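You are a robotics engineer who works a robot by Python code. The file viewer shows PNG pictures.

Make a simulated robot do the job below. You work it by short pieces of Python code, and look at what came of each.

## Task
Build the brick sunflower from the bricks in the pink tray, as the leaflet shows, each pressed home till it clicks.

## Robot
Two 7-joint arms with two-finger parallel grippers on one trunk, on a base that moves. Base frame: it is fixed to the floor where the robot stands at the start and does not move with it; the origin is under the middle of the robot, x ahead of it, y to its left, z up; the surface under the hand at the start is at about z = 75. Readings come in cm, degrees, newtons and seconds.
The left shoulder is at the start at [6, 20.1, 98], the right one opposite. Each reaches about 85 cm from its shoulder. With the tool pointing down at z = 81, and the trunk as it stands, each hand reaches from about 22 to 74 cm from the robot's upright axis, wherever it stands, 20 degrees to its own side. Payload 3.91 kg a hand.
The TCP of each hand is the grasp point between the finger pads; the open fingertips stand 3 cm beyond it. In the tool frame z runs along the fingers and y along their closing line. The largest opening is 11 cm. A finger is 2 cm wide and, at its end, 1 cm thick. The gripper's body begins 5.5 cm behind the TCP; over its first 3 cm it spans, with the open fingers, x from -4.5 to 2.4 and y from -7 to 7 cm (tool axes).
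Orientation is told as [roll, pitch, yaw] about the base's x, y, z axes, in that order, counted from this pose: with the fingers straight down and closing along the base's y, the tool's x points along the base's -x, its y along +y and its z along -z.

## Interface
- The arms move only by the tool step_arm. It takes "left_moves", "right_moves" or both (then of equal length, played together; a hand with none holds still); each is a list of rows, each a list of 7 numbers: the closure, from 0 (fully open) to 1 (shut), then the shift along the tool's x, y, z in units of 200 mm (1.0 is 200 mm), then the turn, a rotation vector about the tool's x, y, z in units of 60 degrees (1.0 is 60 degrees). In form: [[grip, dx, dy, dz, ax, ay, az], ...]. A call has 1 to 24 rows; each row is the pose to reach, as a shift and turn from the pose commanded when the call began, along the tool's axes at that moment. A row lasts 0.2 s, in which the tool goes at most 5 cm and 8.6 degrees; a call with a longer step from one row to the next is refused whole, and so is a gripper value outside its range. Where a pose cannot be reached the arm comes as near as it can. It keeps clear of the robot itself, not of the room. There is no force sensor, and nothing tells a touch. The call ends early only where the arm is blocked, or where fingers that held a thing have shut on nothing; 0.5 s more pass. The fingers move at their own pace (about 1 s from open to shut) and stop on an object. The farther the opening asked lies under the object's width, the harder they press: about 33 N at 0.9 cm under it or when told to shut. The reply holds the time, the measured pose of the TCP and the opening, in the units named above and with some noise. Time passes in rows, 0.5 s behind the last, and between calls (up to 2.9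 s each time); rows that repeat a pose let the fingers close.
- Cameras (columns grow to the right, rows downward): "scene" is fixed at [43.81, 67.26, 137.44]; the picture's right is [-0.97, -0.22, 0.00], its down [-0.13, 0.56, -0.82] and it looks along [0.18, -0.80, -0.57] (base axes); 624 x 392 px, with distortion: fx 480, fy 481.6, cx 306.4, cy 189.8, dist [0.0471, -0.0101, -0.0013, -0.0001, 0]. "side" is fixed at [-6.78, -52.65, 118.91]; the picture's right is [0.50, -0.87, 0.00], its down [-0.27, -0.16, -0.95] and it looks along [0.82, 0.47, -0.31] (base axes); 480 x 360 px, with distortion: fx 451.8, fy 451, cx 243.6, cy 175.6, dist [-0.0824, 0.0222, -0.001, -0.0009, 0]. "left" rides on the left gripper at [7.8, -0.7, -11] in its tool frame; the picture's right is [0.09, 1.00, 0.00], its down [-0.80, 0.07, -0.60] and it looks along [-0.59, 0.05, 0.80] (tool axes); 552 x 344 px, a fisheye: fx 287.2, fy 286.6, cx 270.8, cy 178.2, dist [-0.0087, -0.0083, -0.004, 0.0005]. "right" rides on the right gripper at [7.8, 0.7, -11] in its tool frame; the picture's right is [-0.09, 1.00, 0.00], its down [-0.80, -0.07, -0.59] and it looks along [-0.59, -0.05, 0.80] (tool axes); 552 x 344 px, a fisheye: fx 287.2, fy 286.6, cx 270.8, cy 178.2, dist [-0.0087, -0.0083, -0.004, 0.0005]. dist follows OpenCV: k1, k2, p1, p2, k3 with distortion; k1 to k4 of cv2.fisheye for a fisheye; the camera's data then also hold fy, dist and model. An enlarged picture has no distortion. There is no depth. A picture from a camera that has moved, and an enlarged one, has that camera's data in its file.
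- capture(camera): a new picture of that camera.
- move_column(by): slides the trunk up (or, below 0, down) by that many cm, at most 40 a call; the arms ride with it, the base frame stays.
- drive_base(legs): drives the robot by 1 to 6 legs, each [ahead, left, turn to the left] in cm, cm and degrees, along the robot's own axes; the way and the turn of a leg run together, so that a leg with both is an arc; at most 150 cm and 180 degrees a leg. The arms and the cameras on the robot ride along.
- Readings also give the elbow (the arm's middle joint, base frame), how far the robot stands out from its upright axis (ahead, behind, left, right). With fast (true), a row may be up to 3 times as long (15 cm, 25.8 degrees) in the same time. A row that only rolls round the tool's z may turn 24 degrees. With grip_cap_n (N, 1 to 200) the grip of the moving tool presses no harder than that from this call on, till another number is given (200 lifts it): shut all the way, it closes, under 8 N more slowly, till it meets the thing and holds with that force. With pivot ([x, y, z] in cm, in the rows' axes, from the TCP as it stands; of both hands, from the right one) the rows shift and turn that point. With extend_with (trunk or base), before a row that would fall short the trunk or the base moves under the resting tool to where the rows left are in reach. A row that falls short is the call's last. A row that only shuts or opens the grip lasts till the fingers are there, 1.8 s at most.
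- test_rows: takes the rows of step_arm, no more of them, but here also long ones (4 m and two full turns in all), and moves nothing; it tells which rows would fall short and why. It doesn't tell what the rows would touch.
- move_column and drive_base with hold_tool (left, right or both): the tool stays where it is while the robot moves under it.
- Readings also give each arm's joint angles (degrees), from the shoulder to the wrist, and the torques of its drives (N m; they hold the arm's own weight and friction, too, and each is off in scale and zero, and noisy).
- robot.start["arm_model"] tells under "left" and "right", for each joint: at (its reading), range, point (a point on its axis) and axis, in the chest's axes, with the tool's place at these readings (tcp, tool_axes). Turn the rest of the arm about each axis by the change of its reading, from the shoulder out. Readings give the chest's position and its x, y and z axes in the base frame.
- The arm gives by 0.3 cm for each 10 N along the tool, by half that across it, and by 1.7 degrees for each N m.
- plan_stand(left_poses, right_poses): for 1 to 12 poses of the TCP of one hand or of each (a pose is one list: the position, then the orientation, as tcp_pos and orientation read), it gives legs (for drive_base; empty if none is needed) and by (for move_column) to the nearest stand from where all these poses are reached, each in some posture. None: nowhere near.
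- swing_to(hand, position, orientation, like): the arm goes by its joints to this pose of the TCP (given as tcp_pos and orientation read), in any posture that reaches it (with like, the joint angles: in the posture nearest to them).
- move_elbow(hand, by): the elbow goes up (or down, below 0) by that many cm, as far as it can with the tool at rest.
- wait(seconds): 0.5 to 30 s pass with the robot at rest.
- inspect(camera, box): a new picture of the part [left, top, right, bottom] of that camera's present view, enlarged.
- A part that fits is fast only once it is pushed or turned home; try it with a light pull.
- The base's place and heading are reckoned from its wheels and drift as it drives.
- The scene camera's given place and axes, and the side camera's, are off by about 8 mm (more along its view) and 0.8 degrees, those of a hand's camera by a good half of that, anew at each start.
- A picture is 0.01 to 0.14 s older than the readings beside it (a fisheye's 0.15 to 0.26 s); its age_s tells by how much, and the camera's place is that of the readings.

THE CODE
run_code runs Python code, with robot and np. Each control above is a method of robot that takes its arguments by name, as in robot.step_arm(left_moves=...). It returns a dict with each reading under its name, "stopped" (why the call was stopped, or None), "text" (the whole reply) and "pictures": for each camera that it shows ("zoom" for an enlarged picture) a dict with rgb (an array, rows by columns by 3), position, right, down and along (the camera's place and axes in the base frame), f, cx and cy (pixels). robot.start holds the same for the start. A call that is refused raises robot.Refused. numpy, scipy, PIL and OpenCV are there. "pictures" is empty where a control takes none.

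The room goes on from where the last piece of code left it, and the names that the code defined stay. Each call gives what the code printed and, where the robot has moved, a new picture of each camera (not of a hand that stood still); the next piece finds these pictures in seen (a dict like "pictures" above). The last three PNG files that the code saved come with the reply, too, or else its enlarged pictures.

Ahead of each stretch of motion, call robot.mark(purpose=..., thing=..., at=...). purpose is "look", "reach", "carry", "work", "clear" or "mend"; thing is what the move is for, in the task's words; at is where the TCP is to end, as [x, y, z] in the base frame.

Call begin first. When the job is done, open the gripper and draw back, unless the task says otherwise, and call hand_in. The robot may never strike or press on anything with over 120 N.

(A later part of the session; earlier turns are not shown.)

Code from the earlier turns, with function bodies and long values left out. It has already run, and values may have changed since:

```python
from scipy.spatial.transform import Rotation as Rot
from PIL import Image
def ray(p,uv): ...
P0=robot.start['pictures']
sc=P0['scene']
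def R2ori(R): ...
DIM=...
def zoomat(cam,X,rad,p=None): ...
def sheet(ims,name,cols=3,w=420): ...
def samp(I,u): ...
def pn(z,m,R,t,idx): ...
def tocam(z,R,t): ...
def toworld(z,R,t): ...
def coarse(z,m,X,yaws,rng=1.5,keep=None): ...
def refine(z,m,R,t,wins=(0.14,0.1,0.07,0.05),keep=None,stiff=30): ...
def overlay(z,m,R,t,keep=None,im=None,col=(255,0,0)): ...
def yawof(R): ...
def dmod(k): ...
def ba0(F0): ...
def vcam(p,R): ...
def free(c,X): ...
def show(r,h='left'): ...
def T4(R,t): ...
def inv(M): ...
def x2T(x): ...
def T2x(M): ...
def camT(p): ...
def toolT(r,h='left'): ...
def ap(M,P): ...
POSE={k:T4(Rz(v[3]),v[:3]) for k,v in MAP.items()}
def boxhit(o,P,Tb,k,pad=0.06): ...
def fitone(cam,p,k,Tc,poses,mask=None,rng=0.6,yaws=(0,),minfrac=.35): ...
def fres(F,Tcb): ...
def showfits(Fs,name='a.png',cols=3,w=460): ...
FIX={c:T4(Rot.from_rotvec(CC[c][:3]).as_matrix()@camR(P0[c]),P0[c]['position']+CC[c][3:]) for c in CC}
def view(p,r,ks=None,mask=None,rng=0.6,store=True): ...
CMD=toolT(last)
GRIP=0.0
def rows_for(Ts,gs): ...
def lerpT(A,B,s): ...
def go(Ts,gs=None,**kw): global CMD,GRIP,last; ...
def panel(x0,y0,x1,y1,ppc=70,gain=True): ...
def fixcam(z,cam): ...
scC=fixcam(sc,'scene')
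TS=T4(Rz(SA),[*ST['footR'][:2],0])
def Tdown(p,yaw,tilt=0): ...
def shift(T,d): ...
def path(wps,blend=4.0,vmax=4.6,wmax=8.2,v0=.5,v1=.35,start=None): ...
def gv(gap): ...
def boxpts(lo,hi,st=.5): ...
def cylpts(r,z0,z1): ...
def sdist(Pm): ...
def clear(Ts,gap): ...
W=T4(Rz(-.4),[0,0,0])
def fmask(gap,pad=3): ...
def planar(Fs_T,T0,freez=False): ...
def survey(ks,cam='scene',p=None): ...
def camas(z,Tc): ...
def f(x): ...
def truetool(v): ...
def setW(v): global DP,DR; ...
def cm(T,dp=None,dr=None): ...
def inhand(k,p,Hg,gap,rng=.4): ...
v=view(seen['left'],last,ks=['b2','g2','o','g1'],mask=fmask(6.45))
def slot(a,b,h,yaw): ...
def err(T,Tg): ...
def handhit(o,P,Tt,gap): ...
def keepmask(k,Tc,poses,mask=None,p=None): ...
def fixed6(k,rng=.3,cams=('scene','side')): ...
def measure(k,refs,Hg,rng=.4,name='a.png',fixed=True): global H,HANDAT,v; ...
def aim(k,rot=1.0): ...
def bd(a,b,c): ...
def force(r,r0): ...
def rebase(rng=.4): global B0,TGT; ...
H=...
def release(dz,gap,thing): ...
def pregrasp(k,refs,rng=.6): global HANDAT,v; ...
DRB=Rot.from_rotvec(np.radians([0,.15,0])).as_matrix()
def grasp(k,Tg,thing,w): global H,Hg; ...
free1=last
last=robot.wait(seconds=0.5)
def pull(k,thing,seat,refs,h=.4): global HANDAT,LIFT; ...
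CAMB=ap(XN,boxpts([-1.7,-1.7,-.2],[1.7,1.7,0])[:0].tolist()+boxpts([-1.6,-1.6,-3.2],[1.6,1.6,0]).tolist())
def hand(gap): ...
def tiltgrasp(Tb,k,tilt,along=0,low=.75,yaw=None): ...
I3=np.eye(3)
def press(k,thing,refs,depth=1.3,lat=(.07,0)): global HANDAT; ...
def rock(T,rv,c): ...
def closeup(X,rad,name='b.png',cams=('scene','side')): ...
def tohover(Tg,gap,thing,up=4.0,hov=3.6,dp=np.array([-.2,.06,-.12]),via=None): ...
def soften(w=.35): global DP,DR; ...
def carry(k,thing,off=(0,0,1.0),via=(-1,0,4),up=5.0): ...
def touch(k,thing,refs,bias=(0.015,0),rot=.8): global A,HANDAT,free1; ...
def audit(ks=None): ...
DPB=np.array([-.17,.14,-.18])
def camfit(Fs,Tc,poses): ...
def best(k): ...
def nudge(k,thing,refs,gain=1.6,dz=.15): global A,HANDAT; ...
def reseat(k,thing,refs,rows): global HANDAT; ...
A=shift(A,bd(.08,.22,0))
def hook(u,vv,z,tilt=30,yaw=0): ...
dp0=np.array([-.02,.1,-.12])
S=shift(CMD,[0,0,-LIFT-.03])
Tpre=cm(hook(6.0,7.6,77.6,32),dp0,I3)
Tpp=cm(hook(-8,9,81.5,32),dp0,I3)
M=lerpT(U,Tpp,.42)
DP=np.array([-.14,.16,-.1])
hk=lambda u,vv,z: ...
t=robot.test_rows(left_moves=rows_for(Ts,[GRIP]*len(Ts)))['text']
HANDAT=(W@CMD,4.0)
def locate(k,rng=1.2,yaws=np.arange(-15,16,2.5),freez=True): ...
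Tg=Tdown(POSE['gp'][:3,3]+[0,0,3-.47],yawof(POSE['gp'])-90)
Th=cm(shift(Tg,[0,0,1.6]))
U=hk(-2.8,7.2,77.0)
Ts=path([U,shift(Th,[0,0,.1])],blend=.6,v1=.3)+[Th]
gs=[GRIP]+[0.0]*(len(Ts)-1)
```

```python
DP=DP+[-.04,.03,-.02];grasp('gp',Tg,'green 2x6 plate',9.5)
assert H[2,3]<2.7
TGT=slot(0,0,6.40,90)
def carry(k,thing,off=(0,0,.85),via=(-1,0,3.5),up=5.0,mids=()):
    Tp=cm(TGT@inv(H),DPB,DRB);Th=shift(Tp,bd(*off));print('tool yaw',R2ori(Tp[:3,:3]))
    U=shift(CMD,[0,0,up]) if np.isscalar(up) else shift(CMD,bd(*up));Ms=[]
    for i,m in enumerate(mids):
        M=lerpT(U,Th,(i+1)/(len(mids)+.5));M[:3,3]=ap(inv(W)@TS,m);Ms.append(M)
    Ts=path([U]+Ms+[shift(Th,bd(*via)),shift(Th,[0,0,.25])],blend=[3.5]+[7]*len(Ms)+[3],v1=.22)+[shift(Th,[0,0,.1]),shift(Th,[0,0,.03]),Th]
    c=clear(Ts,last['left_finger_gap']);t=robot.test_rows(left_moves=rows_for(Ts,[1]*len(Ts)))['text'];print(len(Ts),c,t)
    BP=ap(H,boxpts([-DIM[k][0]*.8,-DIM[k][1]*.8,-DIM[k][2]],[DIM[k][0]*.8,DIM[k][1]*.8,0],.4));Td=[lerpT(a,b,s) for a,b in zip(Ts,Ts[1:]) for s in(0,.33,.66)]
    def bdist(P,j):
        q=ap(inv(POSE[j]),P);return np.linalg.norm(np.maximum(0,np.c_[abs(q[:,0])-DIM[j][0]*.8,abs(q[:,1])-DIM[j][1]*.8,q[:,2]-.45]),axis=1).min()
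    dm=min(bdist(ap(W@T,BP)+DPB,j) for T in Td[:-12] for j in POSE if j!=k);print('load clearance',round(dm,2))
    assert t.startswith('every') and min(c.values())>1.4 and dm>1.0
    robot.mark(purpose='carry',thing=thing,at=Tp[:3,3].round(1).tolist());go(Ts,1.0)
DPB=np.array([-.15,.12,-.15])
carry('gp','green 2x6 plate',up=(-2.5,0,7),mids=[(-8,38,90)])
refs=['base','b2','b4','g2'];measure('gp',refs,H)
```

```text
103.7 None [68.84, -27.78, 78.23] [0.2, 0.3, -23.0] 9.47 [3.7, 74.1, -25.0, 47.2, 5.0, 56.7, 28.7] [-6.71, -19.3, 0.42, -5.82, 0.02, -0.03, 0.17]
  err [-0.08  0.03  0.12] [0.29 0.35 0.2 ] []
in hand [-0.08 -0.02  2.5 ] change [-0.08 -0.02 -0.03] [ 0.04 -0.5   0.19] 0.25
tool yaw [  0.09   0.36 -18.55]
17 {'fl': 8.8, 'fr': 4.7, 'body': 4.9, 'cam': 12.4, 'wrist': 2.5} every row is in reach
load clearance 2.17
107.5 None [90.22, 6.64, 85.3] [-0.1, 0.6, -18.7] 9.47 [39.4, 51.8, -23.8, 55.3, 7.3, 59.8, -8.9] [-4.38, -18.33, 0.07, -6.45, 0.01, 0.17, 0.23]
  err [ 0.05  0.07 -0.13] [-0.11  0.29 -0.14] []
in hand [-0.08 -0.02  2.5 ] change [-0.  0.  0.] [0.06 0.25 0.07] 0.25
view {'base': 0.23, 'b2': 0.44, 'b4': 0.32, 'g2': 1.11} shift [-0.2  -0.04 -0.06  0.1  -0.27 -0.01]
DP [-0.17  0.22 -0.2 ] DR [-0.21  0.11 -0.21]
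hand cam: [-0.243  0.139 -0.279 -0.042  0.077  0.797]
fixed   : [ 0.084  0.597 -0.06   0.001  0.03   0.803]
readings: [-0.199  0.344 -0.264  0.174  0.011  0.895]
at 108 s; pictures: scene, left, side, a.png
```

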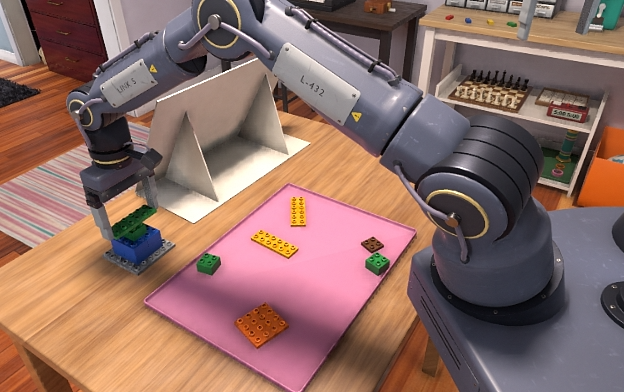

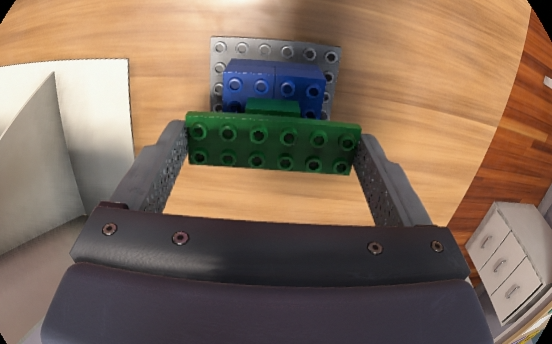

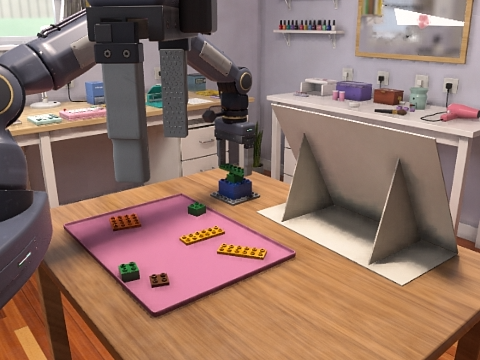

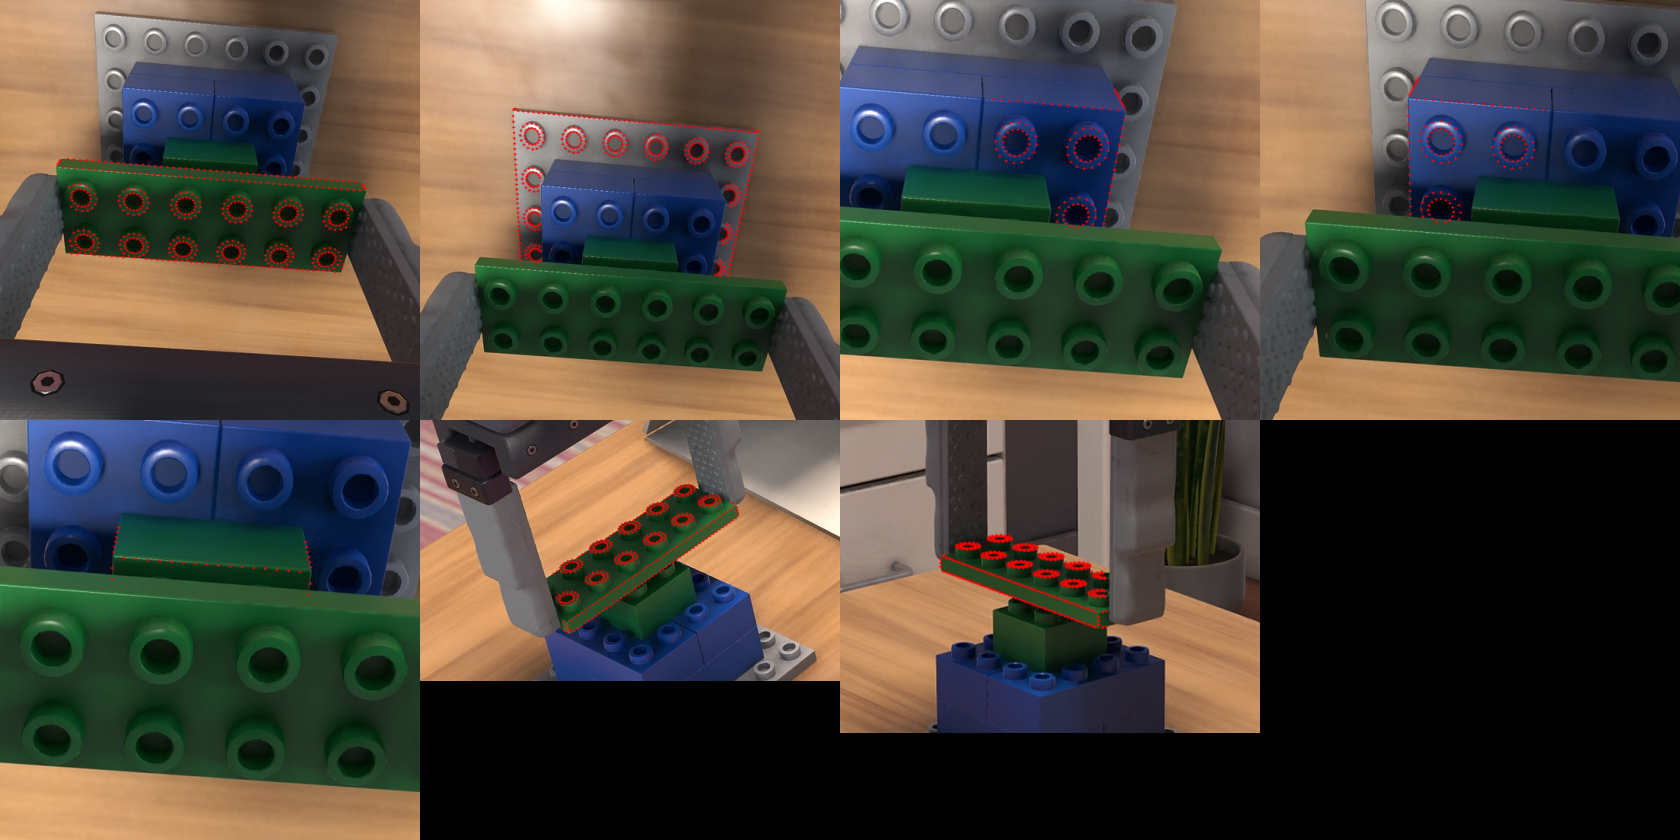

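```python
def check(k,refs):
    global HANDAT
    print('force',force(last,free1))
    POSE[k]=shift(TGT,[0,0,.36]);HANDAT=(POSE[k]@inv(H),last['left_finger_gap']);rebase();measure(k,refs,H)
    e=err(v['fixed'],TGT) if 'fixed' in v else err(POSE[k],TGT)
    return bool(np.hypot(e[3]-.01,e[4])<.055 and e[5]<.365),e
def touch(k,thing,refs,bias=(0.01,0.01),rot=.8):
    global A,free1
    e=best(k);print(e);free1=last;A=shift(aim(k,rot),bd(*bias,0))
    robot.mark(purpose='carry',thing=thing,at=A[:3,3].round(1).tolist())
    h0=e[5];go([shift(A,[0,0,h]) for h in(h0-.4*(h0-.5),h0-.8*(h0-.5),.46,.33,.2,.15)])
    return check(k,refs)
def slide(k,thing,refs,e,extra=.1):
    global A
    d=-(e[3:5]-[.01,0]);d=d*(1+extra/np.linalg.norm(d));h=(CMD[2,3]-A[2,3]);fz=force(last,free1)[2];h+=max(0,(fz-2.5)/18)
    A=shift(A,bd(*d,0));robot.mark(purpose='work',thing=thing,at=A[:3,3].round(1).tolist())
    go([shift(A,bd(*(-d/2),h)),shift(A,[0,0,h]),shift(A,[0,0,h-.07])]);return check(k,refs)
refs=['base','b2','b4'];ok,e=touch('gp','green 2x6 plate',refs)
if not ok and np.hypot(*e[3:5])>.05: ok,e=slide('gp','green 2x6 plate',refs,e)
if ok: e=press('gp','green 2x6 plate',refs,1.1)
closeup(TGT[:3,3]-[0,0,.6],3.6)
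```

```text
[-0.14  0.38 -0.23 -0.02  0.05  0.81]
108.8 None [90.17, 6.68, 85.03] [0.4, 0.3, -18.2] 9.47 [39.3, 52.2, -23.9, 55.6, 7.3, 58.8, -8.4] [-3.75, -16.14, 0.47, -5.75, 0.13, -0.15, 0.19]
  err [0.   0.16 0.26] [0.26 0.17 0.17] []
force [-1.41  0.25  4.83]
baseplate moved [0.005, 0.035, 0.345] 0.27
in hand [-0.08 -0.02  2.5 ] change [-0. -0.  0.] [-0.05  0.01 -0.02] 0.24
view {'base': 0.24, 'b2': 0.39, 'b4': 0.32} shift [-0.06  0.05 -0.21  0.02 -0.17 -0.12]
DP [-0.15  0.27  0.04] DR [-0.04  0.02  0.31]
hand cam: [ 0.106 -0.188  0.088 -0.011  0.064  0.374]
fixed   : [0.336 0.261 0.142 0.015 0.007 0.324]
readings: [ 0.266 -0.033 -0.079  0.168  0.041  0.484]
109.9 None [90.16, 6.72, 84.43] [0.2, -0.1, -18.2] 9.47 [39.6, 52.7, -23.8, 55.2, 7.4, 58.4, -8.4] [-3.08, -8.0, 1.22, -1.18, 0.24, -0.27, 0.28]
  err [0.06 0.18 0.91] [-0.05 -0.15  0.17] []
force [-1.86  1.   20.87]
baseplate moved [-0.0, -0.001, -0.014] 0.28
in hand [-0.08 -0.01  2.5 ] change [ 0.    0.   -0.01] [0.07 0.05 0.  ] 0.25
view {'base': 0.2, 'b2': 0.39, 'b4': 0.4} shift [-0.08 -0.12  0.   -0.03 -0.17  0.06]
DP [-0.09  0.17  0.88] DR [-0.06 -0.16  0.11]
hand cam: [ 0.07  -0.31  -0.095  0.003 -0.007 -0.028]
fixed   : [ 0.241  0.178  0.177  0.014  0.013 -0.003]
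readings: [ 0.116 -0.258 -0.027  0.115  0.055  0.057]
at 110 s; pictures: scene, left, side, a.png, b.png
```

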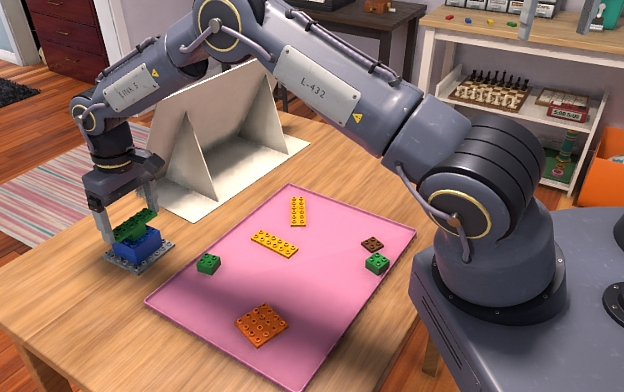

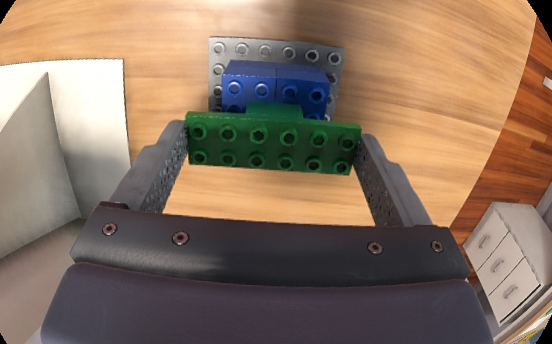

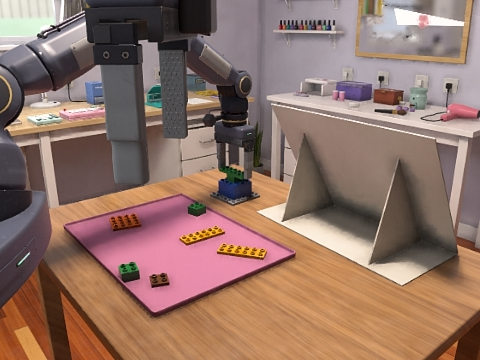

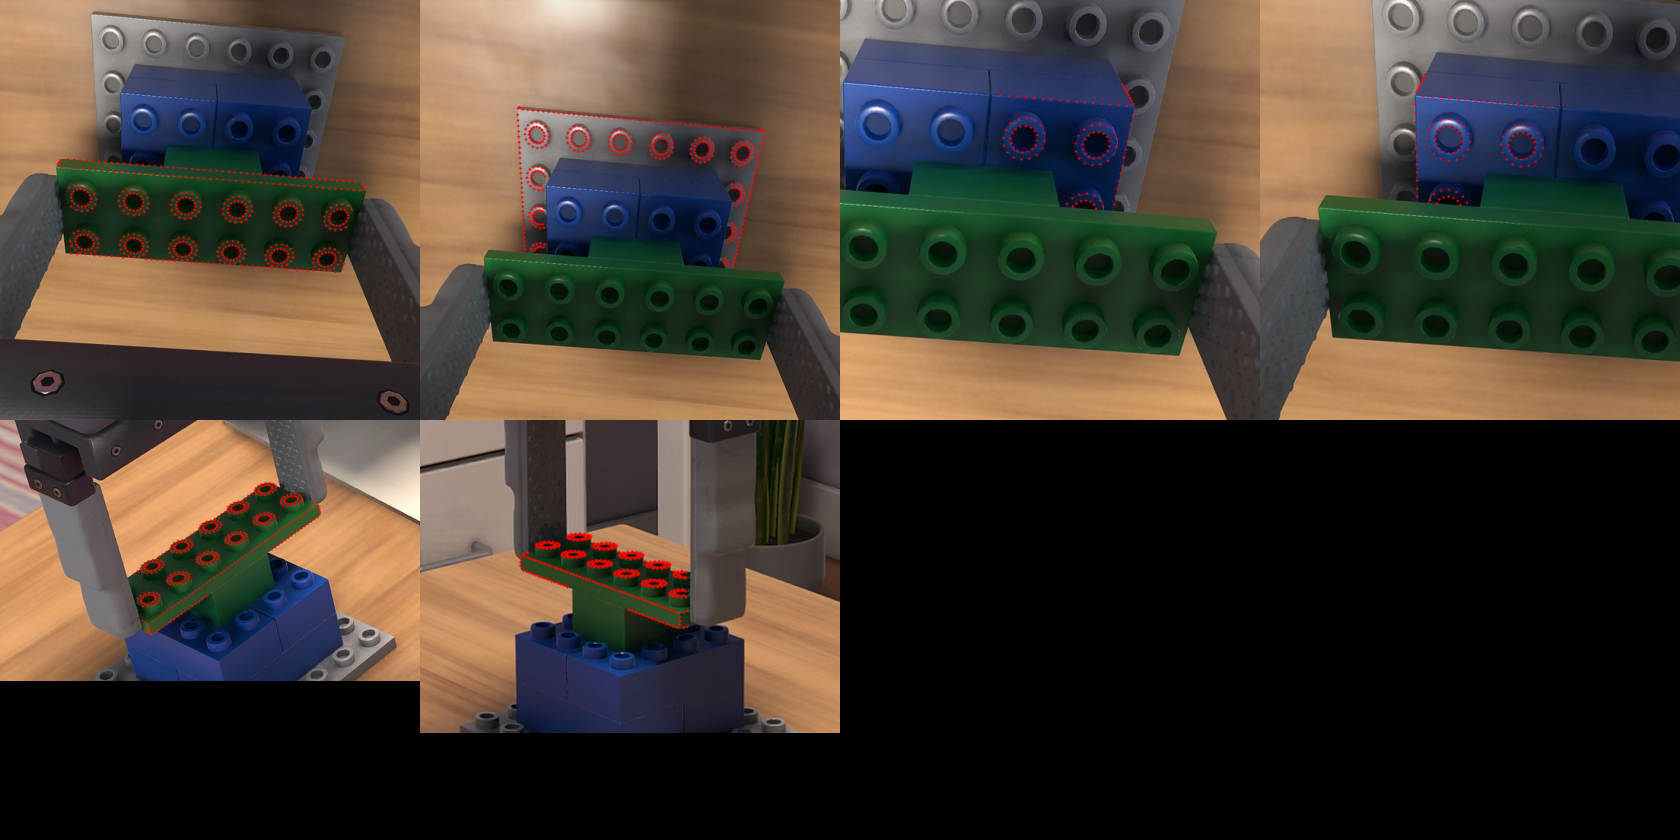

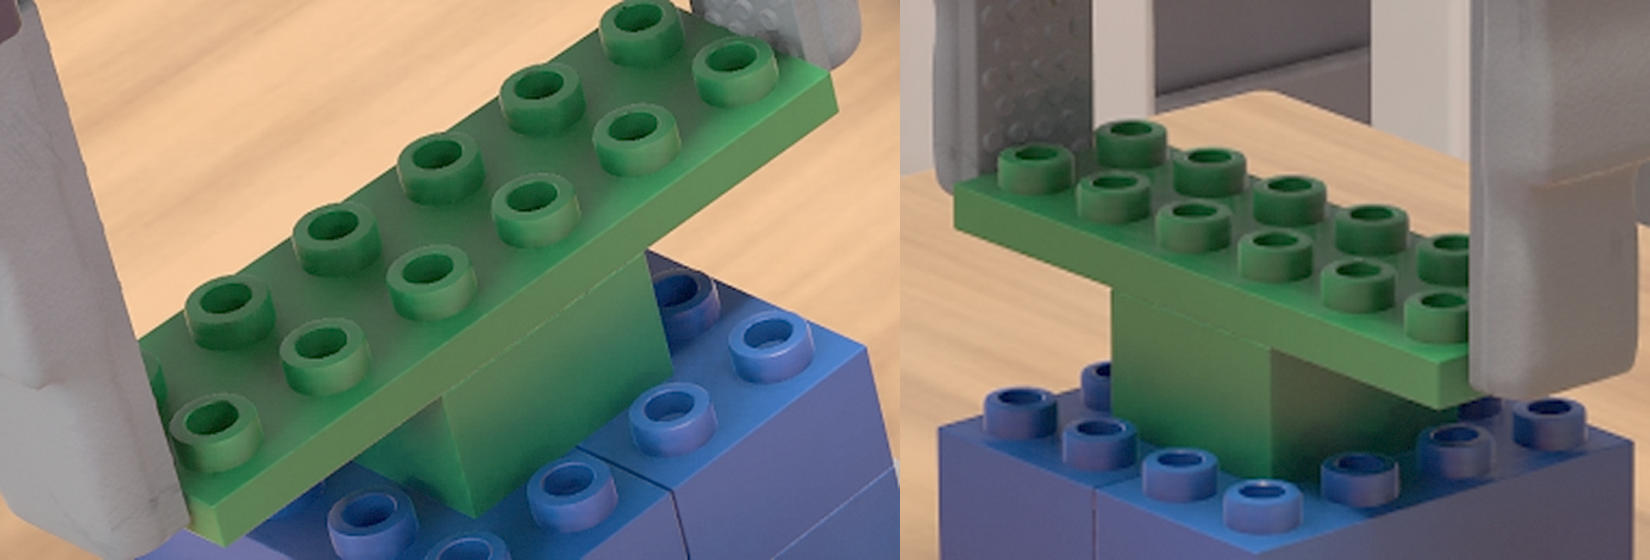

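```python
es=pull('gp','green 2x6 plate',shift(A,[0,0,-.05]),['base'])
assert es['base'][5]>.2
release(LIFT+.03,11,'green 2x6 plate')
Tg=Tdown(POSE['g1'][:3,3]+[0,0,1.93],yawof(POSE['g1']))
def via1(U,M):
    T=lerpT(U,M,.6);T[2,3]=U[2,3]-.5;return T
tohover(Tg,5.0,'second green 2x2 brick',up=2.6,via=via1)
HANDAT=(W@CMD,5.0);rebase();audit(['gp','g2']);pregrasp('g1',['o','y1','base'])
```

```text
110.9 None [90.08, 6.65, 84.92] [0.1, 0.4, -18.2] 9.47 [39.3, 52.1, -23.9, 55.6, 7.2, 58.8, -8.3] [-4.2, -19.78, 0.01, -6.05, 0.01, 0.1, 0.17]
  err [-0.09  0.13 -0.05] [0.01 0.36 0.17] []
gp [ 0.27   0.301  0.156  0.053 -0.005  0.391]
base [ 0.076  0.107  0.078  0.017 -0.011  0.391]
111.9 None [90.1, 6.68, 84.47] [0.1, 0.4, -18.2] 10.97 [39.5, 52.5, -23.8, 55.4, 7.3, 58.7, -8.3] [-4.41, -18.27, 0.04, -6.41, 0.02, 0.17, 0.21]
  err [-0.07  0.16 -0.08] [0.01 0.36 0.17] []
7 {'fl': 18.0, 'fr': 6.5, 'body': 6.1, 'cam': 12.3, 'wrist': 5.8} every row is in reach
113.6 None [75.42, 8.47, 82.88] [-0.1, 0.3, -9.1] 5.01 [29.1, 37.7, -27.4, 97.6, 6.5, 32.8, 1.4] [-3.49, -13.73, 0.57, -4.29, 0.07, 0.09, 0.15]
  err [0.22 0.17 0.04] [-0.05  0.31  0.05] []
baseplate moved [0.029, -0.031, 0.005] 0.21
gp [ 0.211 -0.158  0.087  0.013 -0.004 -0.006] [0.22, 0.26]
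g1 [-0. -0.] -0.01 0.23 | 
view {'g1': 0.26, 'y1': 0.16} shift [ 0.    0.06 -0.13 -0.07 -0.11 -0.07]
DP [-0.13  0.11  0.02] DR [-0.    0.31  0.18]
at 114 s; pictures: scene, left, side, a.png
```

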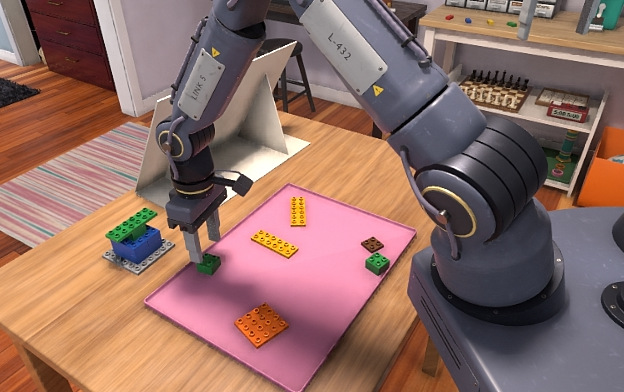

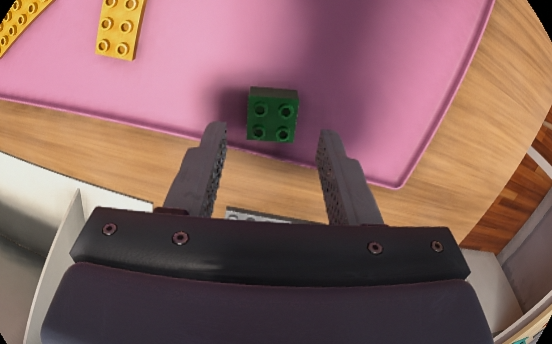

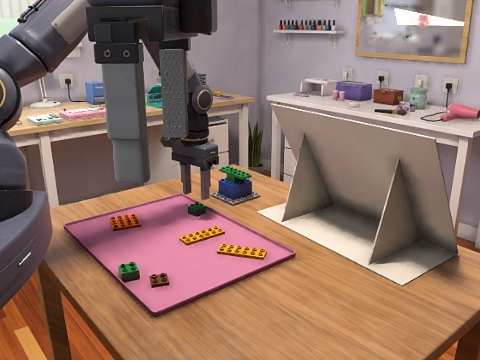

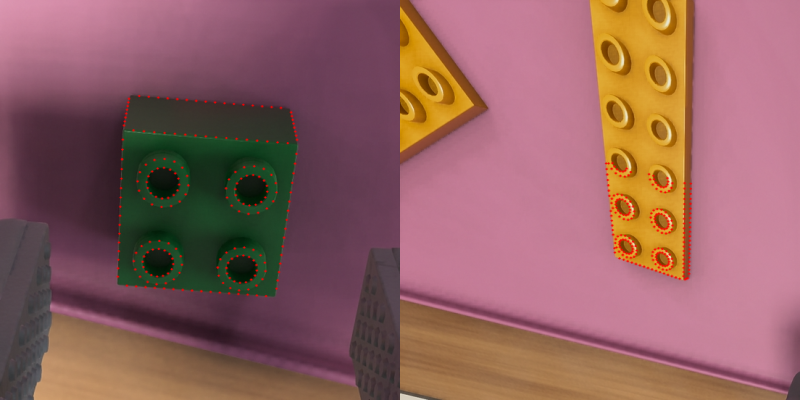

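```python
soften(.5);nm='second green 2x2 brick';grasp('g1',Tg,nm,3.1)
TGT=slot(0,0,8.32,0);DPB=np.array([-.15,.17,-.18]);DRB=Rot.from_rotvec(np.radians([0,.22,.05])).as_matrix()
carry('g1',nm,up=(1,0,8.5),via=(-1,0,3))
refs=['base','b2','b4','gp'];measure('g1',refs,H)
def seat(k,nm,refs,depth=1.1):
    eh=err(POSE[k],TGT);ef=err(v['fixed'],TGT)
    assert np.linalg.norm(eh[3:]-ef[3:])<.22 and np.linalg.norm(eh[:3]-ef[:3])<1.0
    ok,e=touch(k,nm,refs)
    if not ok and np.hypot(e[3]-.01,e[4])>.05: ok,e=slide(k,nm,refs,e)
    if ok: e=press(k,nm,refs,depth)
    closeup(TGT[:3,3]-[0,0,DIM[k][2]],3.6);print('pressed' if ok else 'NOT pressed');return ok
ok=seat('g1',nm,refs)
```

```text
115.9 None [75.14, 8.41, 79.13] [0.2, 0.2, -9.1] 3.02 [31.6, 42.6, -25.5, 96.8, 7.8, 28.3, 0.6] [-3.45, -14.65, 0.47, -3.57, 0.03, 0.08, 0.19]
  err [-0.02  0.13 -0.05] [0.23 0.37 0.19] []
in hand [-0.01 -0.01  1.82] change [-0.01 -0.01 -0.11] [ 0.36  0.46 -0.14] 0.41
tool yaw [  0.43  -0.66 -18.6 ]
11 {'fl': 13.9, 'fr': 9.6, 'body': 5.8, 'cam': 12.2, 'wrist': 5.8} every row is in reach
load clearance 1.95
118.2 None [90.3, 6.65, 86.62] [0.6, -0.6, -18.3] 3.02 [37.8, 50.1, -25.6, 56.7, 7.8, 59.2, -8.7] [-4.45, -18.11, 0.08, -6.61, 0.0, 0.12, 0.23]
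  err [ 0.07  0.16 -0.08] [0.18 0.01 0.3 ] []
in hand [-0.02 -0.02  1.85] change [-0.01 -0.    0.02] [-0.16 -0.28  0.13] 0.3
view {'base': 0.25, 'b2': 0.4, 'b4': 0.48, 'gp': 0.19} shift [-0.14 -0.1  -0.07  0.03 -0.27 -0.06]
DP [-0.16  0.27 -0.12] DR [ 0.02 -0.03  0.28]
hand cam: [ 0.254 -0.508  0.107 -0.018  0.092  0.888]
fixed   : [ 0.355 -0.22   0.002  0.058  0.031  0.805]
readings: [ 0.38  -0.392  0.116  0.216  0.089  0.956]
[ 0.29 -0.36  0.03  0.02  0.06  0.85]
119.7 None [90.31, 6.54, 86.18] [0.3, -0.3, -18.8] 3.02 [38.3, 50.9, -25.2, 56.0, 7.9, 59.4, -9.2] [-4.19, -16.05, 0.48, -4.61, 0.06, 0.24, 0.14]
  err [0.1  0.09 0.18] [ 0.12  0.04 -0.18] []
force [0.62 0.43 4.92]
baseplate moved [0.083, -0.024, -0.427] 0.29
in hand [-0.02 -0.01  1.84] change [-0.  0. -0.] [-0.09 -0.01 -0.08] 0.32
view {'base': 0.29, 'b2': 0.48, 'b4': 0.44, 'gp': 0.23} shift [ 0.01 -0.11 -0.    0.05 -0.11  0.05]
DP [-0.09  0.17  0.04] DR [ 0.05  0.03 -0.22]
hand cam: [ 0.123 -0.163  0.083 -0.021 -0.004  0.346]
fixed   : [ 0.226  0.152  0.101  0.01  -0.003  0.296]
readings: [ 0.2   -0.152  0.135  0.113 -0.016  0.471]
120.6 None [90.16, 6.64, 85.81] [0.3, -0.3, -18.8] 3.02 [38.6, 51.5, -25.0, 55.5, 8.0, 59.2, -9.2] [-1.61, -7.78, 1.24, -0.74, 0.2, -0.34, 0.14]
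  err [0.02 0.16 1.06] [ 0.12  0.04 -0.18] []
force [-1.95  0.34 22.38]
baseplate moved [-0.002, -0.001, 0.005] 0.29
in hand [ 0.01 -0.02  1.8 ] change [ 0.03 -0.   -0.04] [0.11 0.38 0.04] 0.48
view {'base': 0.26, 'b2': 0.45, 'b4': 0.43, 'gp': 0.15} shift [-0.03 -0.07 -0.02  0.06 -0.13  0.04]
DP [-0.03  0.14  0.96] DR [-0.01 -0.15 -0.23]
hand cam: [ 0.009  0.021  0.024 -0.055 -0.005  0.065]
fixed   : [ 0.174  0.172  0.012  0.009 -0.003 -0.025]
readings: [ 0.072  0.152  0.062 -0.001 -0.006  0.17 ]
pressed
at 121 s; pictures: scene, left, side, a.png, b.png
```

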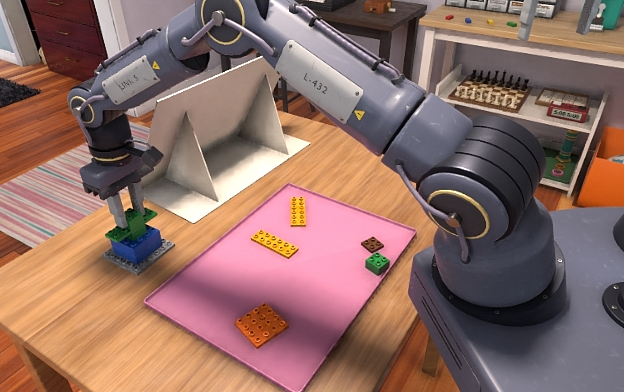

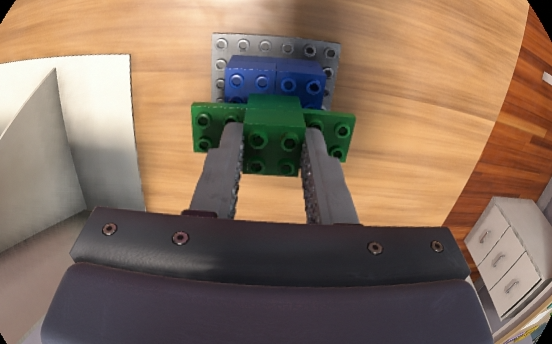

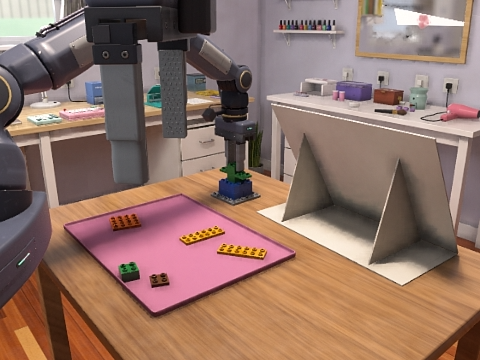

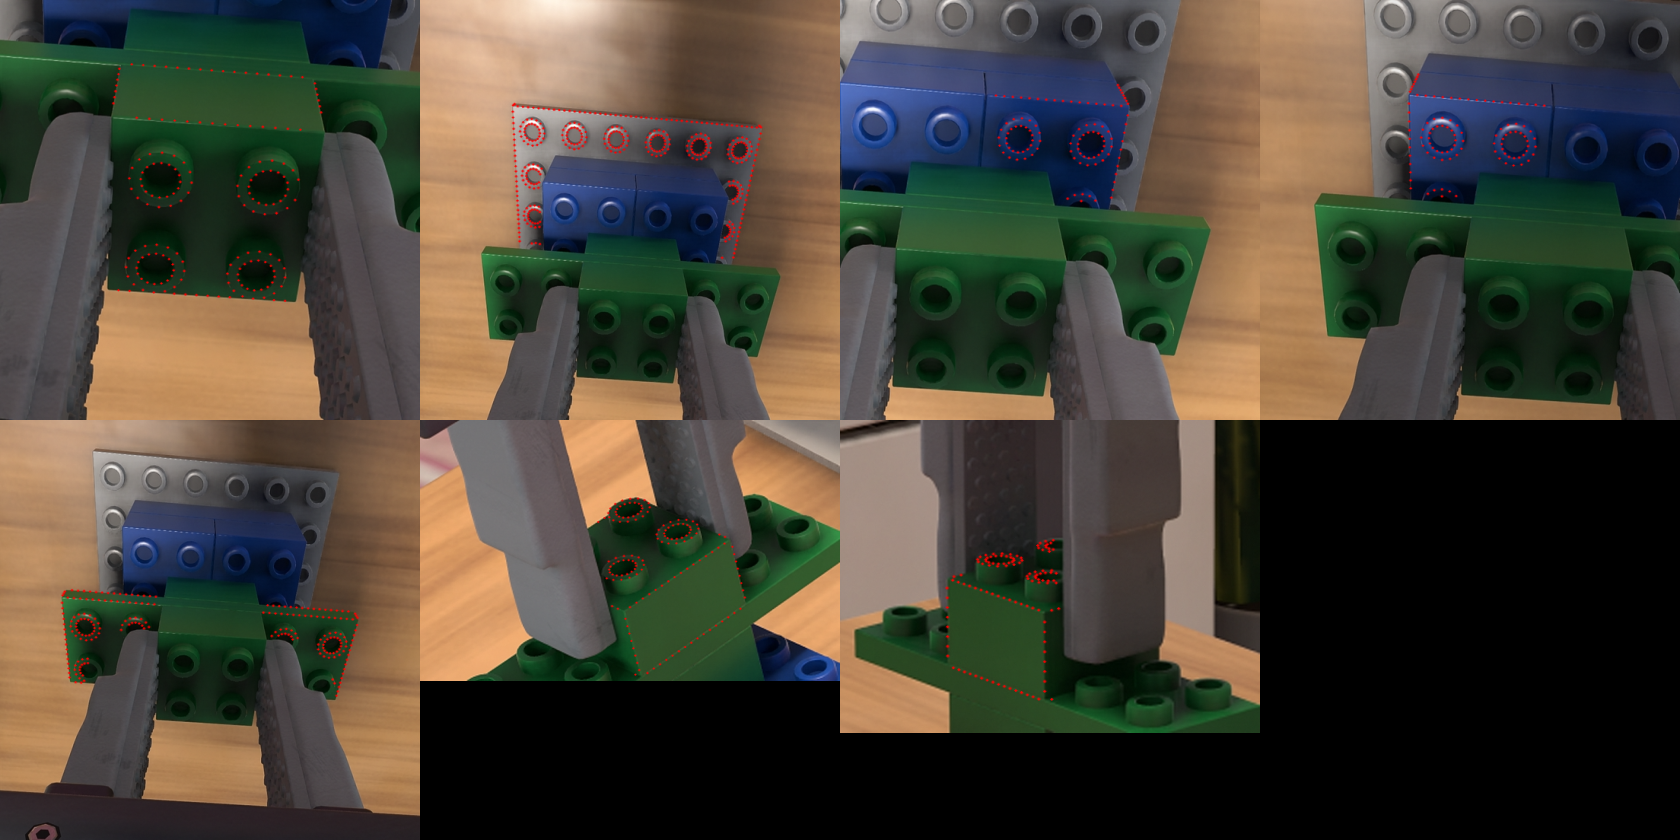

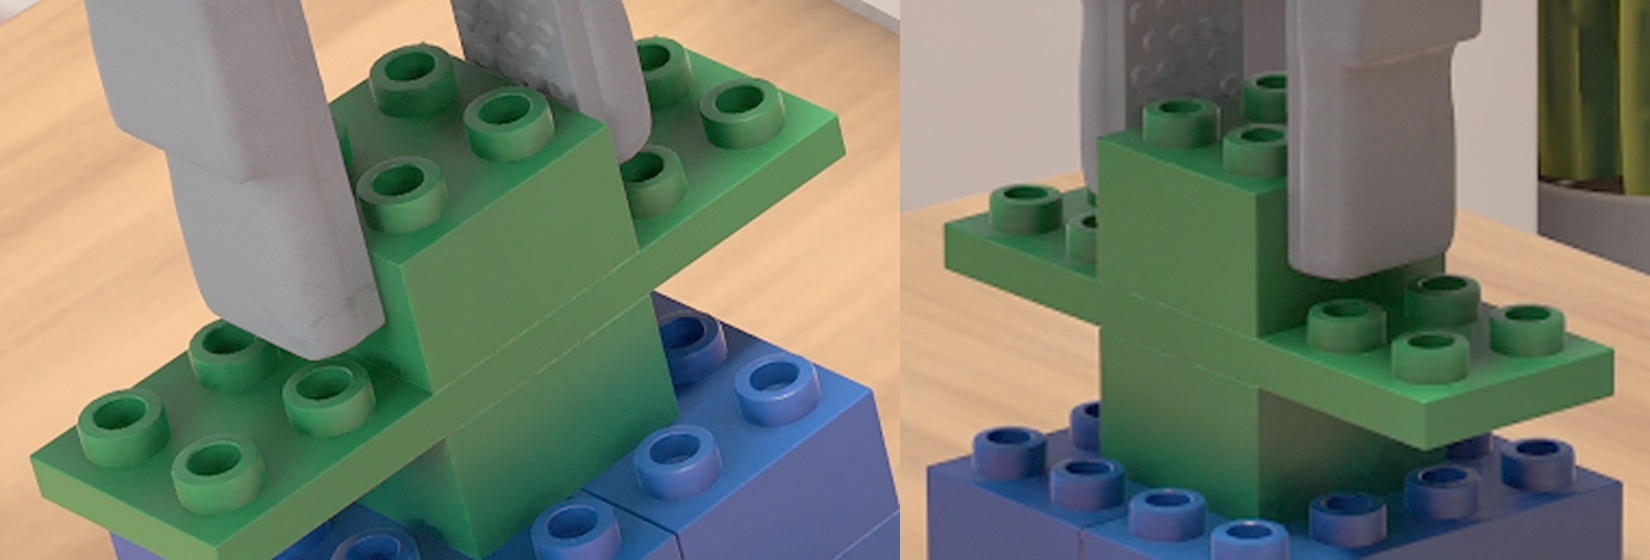

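```python
es=pull('g1',nm,shift(A,[0,0,-.05]),['base'])
cp=np.array(last['chest position']);cR=np.array(last['chest axes']).T;TCH=W@T4(cR,cp)
z=robot.inspect(camera='scene',box=[340,190,560,392])['pictures']['zoom'];Image.fromarray(z['rgb']).save('b.png')
o=ap(inv(TCH),FIX['scene'][:3,3]);ax=np.array([0,.343,.939])
for dz in(0,-3):
  for uv in[(431,246),(414,255),(408,290),(420,315),(450,350),(480,388)]:
    d=ray(scC,uv)[0]@TCH[:3,:3];s=((np.array([5.86,14.62,-15.09+dz])-o)@ax)/(d@ax);print(dz,uv,o+s*d)
for dy in(0,-90):
    Tg=Tdown(POSE['g3'][:3,3]+[0,0,1.95],yawof(POSE['g3'])+dy);q=ap(inv(TCH)@Tg,CAMB)
    print(dy,'cam local',q.min(0),q.max(0),'tcp',ap(inv(TCH),Tg[:3,3]),robot.test_rows(left_moves=rows_for([shift(CMD,[0,0,4]),inv(W)@shift(Tg,[0,0,8]),inv(W)@shift(Tg,[0,0,4]),inv(W)@Tg],[gv(5)]*4))['text'])
a=fixcam(zoomat('scene',ap(camT(sc)@inv(FIX['scene']),POSE['g3'][:3,3]),6,sc),'scene');b=fixcam(zoomat('side',ap(camT(P0['side'])@inv(FIX['side']),POSE['g3'][:3,3]),6,P0['side']),'side')
sheet([a['rgb'],b['rgb']],'c.png',2,620)
```

```text
121.6 None [90.09, 6.62, 86.04] [0.3, -0.1, -18.8] 3.02 [38.3, 50.8, -25.1, 56.2, 7.9, 59.5, -9.2] [-4.44, -19.38, 0.08, -6.24, -0.01, 0.03, 0.18]
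  err [-0.12  0.17 -0.16] [ 0.19  0.23 -0.18] []
g1 [ 0.148  0.373 -0.051 -0.076 -0.048  0.224]
base [-0.003  0.182  0.071 -0.118 -0.028  0.233]
0 (431, 246) [ 13.94  19.34 -16.81]
0 (414, 255) [ 13.66  21.96 -17.77]
0 (408, 290) [  8.39  24.94 -18.86]
0 (420, 315) [  4.04  25.11 -18.92]
0 (450, 350) [ -1.95  24.01 -18.52]
0 (480, 388) [ -7.32  23.24 -18.24]
-3 (431, 246) [ 16.47  17.82 -19.26]
-3 (414, 255) [ 16.17  20.58 -20.27]
-3 (408, 290) [ 10.62  23.72 -21.41]
-3 (420, 315) [  6.04  23.89 -21.48]
-3 (450, 350) [ -0.26  22.74 -21.06]
-3 (480, 388) [ -5.92  21.93 -20.76]
0 cam local [ 16.98  14.08 -18.75] [ 22.48  19.28 -14.28] tcp [ 26.92  21.76 -28.78] left hand would fall short: row 4 (row 4: the arm would meet the robot's body; short by 0.5 cm and 0.0 degrees; the last pose is in reach with the trunk moved by -5.0 cm; with extend_with the robot looks for a place from which the rows are in reach)
-90 cam local [ 19.23  26.17 -18.74] [ 24.43  31.67 -14.26] tcp [ 26.92  21.76 -28.78] every row is in reach
at 122 s; pictures: scene, side, a.png, b.png, c.png
```

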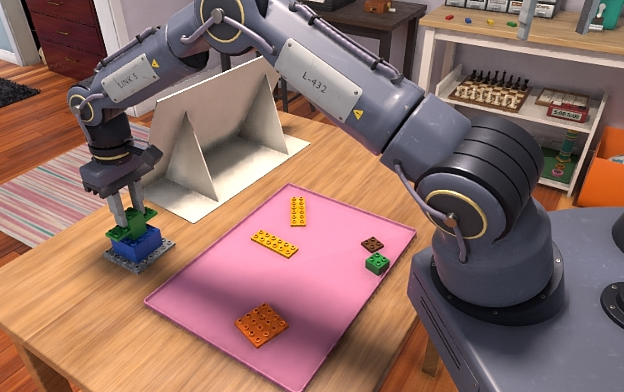

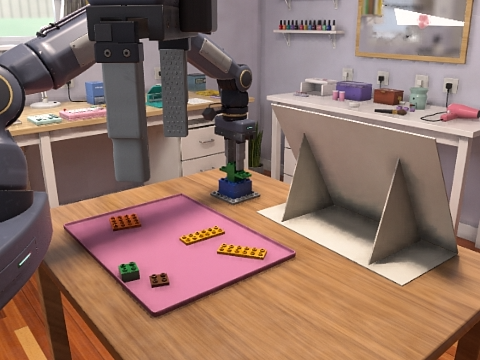

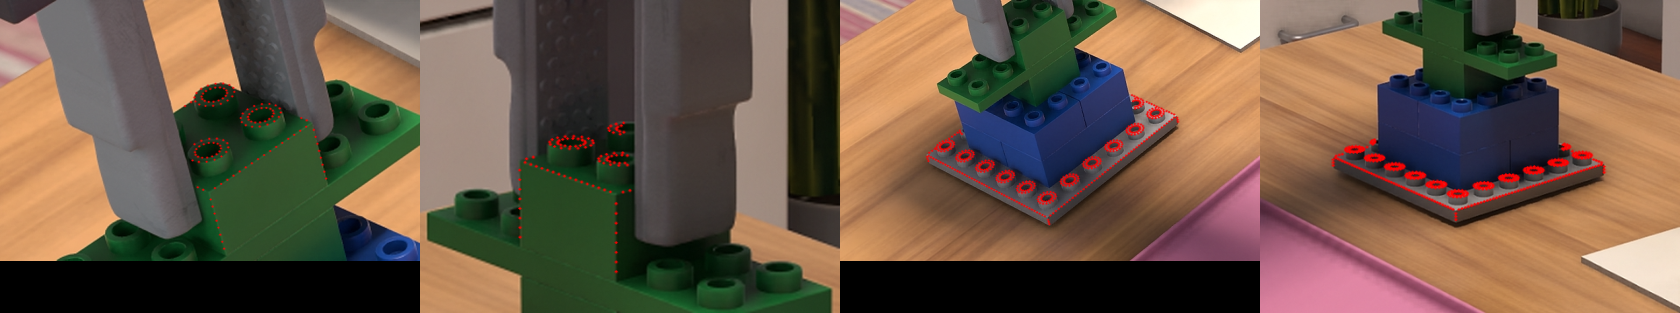

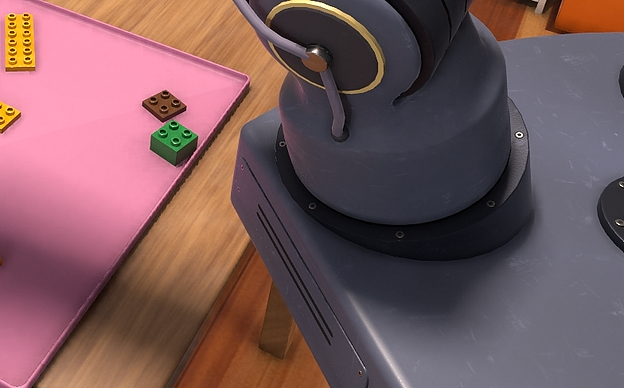

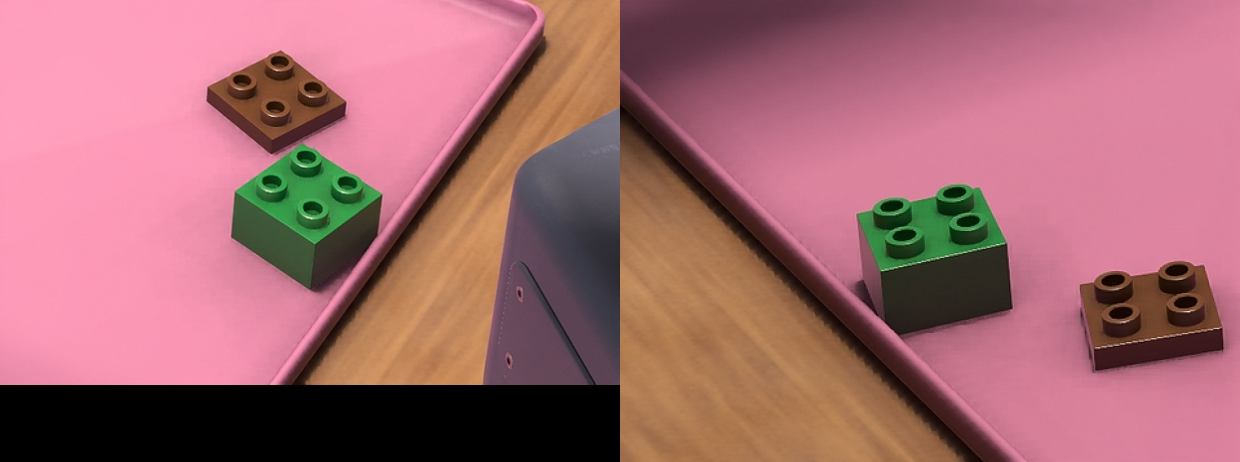

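```python
def plane(c,u1,u2):
    d=ray(c,[u1,u2]);n=np.cross(*d);return n/np.linalg.norm(n),c['position']
n2,o2=plane(b,np.array((80,142))*480/620,np.array((300,362))*480/620)
for uv in[(402,212),(302,345)]:
    d=ray(a,uv)[0];print('rim',ap(inv(TS),a['position']+d*((o2-a['position'])@n2)/(d@n2)))
Tg=Tdown([0,0,0],yawof(POSE['g3']),-7);Tg[:3,3]=POSE['g3'][:3,3]+[0,0,-.85]+.05*POSE['g3'][:3,0]-Tg[:3,:3]@[0,0,3]
print('finger',ap(inv(TS)@Tg,[[1,-3.5,3],[1,-2.4,3]]))
Tp=inv(W)@slot(0,0,10.24,0)@inv(POSE['g3'])@Tg
t=robot.test_rows(left_moves=rows_for([shift(CMD,[0,0,4]),inv(W)@shift(Tg,[0,0,8]),inv(W)@shift(Tg,[0,0,4]),inv(W)@Tg,inv(W)@shift(Tg,[0,0,8]),shift(Tp,[0,0,4]),Tp],[gv(5)]*7))['text'];print(t)
assert t.startswith('every')
release(LIFT+.03,5.0,nm)
nm='third green 2x2 brick'
def via2(U,M):
    T=lerpT(U,M,.4);T[2,3]=U[2,3];return T
tohover(Tg,4.7,nm,up=3.4,via=via2)
HANDAT=(W@CMD,4.7);rebase();audit(['g1','gp']);pregrasp('g3',['br','y2'])
```

```text
rim [-40.74  21.31  76.15]
rim [-40.99  27.96  76.2 ]
finger [[-40.19  20.01  76.46]
 [-39.97  21.08  76.46]]
every row is in reach
122.7 None [90.16, 6.65, 85.95] [-0.1, -0.3, -18.9] 5.02 [38.7, 50.8, -24.8, 56.3, 8.2, 59.0, -9.6] [-3.94, -18.52, 0.26, -6.45, 0.01, 0.15, 0.2]
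  err [-0.05  0.2   0.01] [-0.26  0.17 -0.28] []
14 {'fl': 13.9, 'fr': 8.4, 'body': 4.9, 'cam': 12.0, 'wrist': 5.7} every row is in reach
126.4 None [45.25, 1.4, 83.17] [-0.1, 7.1, -34.4] 4.76 [-12.3, 37.9, -26.6, 136.6, -5.8, 11.9, 27.3] [-2.95, -7.86, 1.45, -1.19, 0.01, 0.28, 0.16]
  err [ 0.   -0.    0.13] [-0.03  0.14 -0.01] []
baseplate moved [-0.074, -0.06, -0.046] 0.26
g1 [ 0.21  -0.406  0.135  0.004 -0.004 -0.017] [0.18, 0.35]
gp [ 0.207 -0.277  0.111  0.016  0.005 -0.007] [0.24, 0.24]
g3 [-0.01  0.01] 0.13 0.19 | 
view {'g3': 0.3, 'br': 0.19} shift [-0.    0.02  0.01 -0.26 -0.27 -0.15]
DP [-0.23  0.03  0.03] DR [ 0.08 -0.04 -0.01]
at 126 s; pictures: scene, left, side, a.png
```

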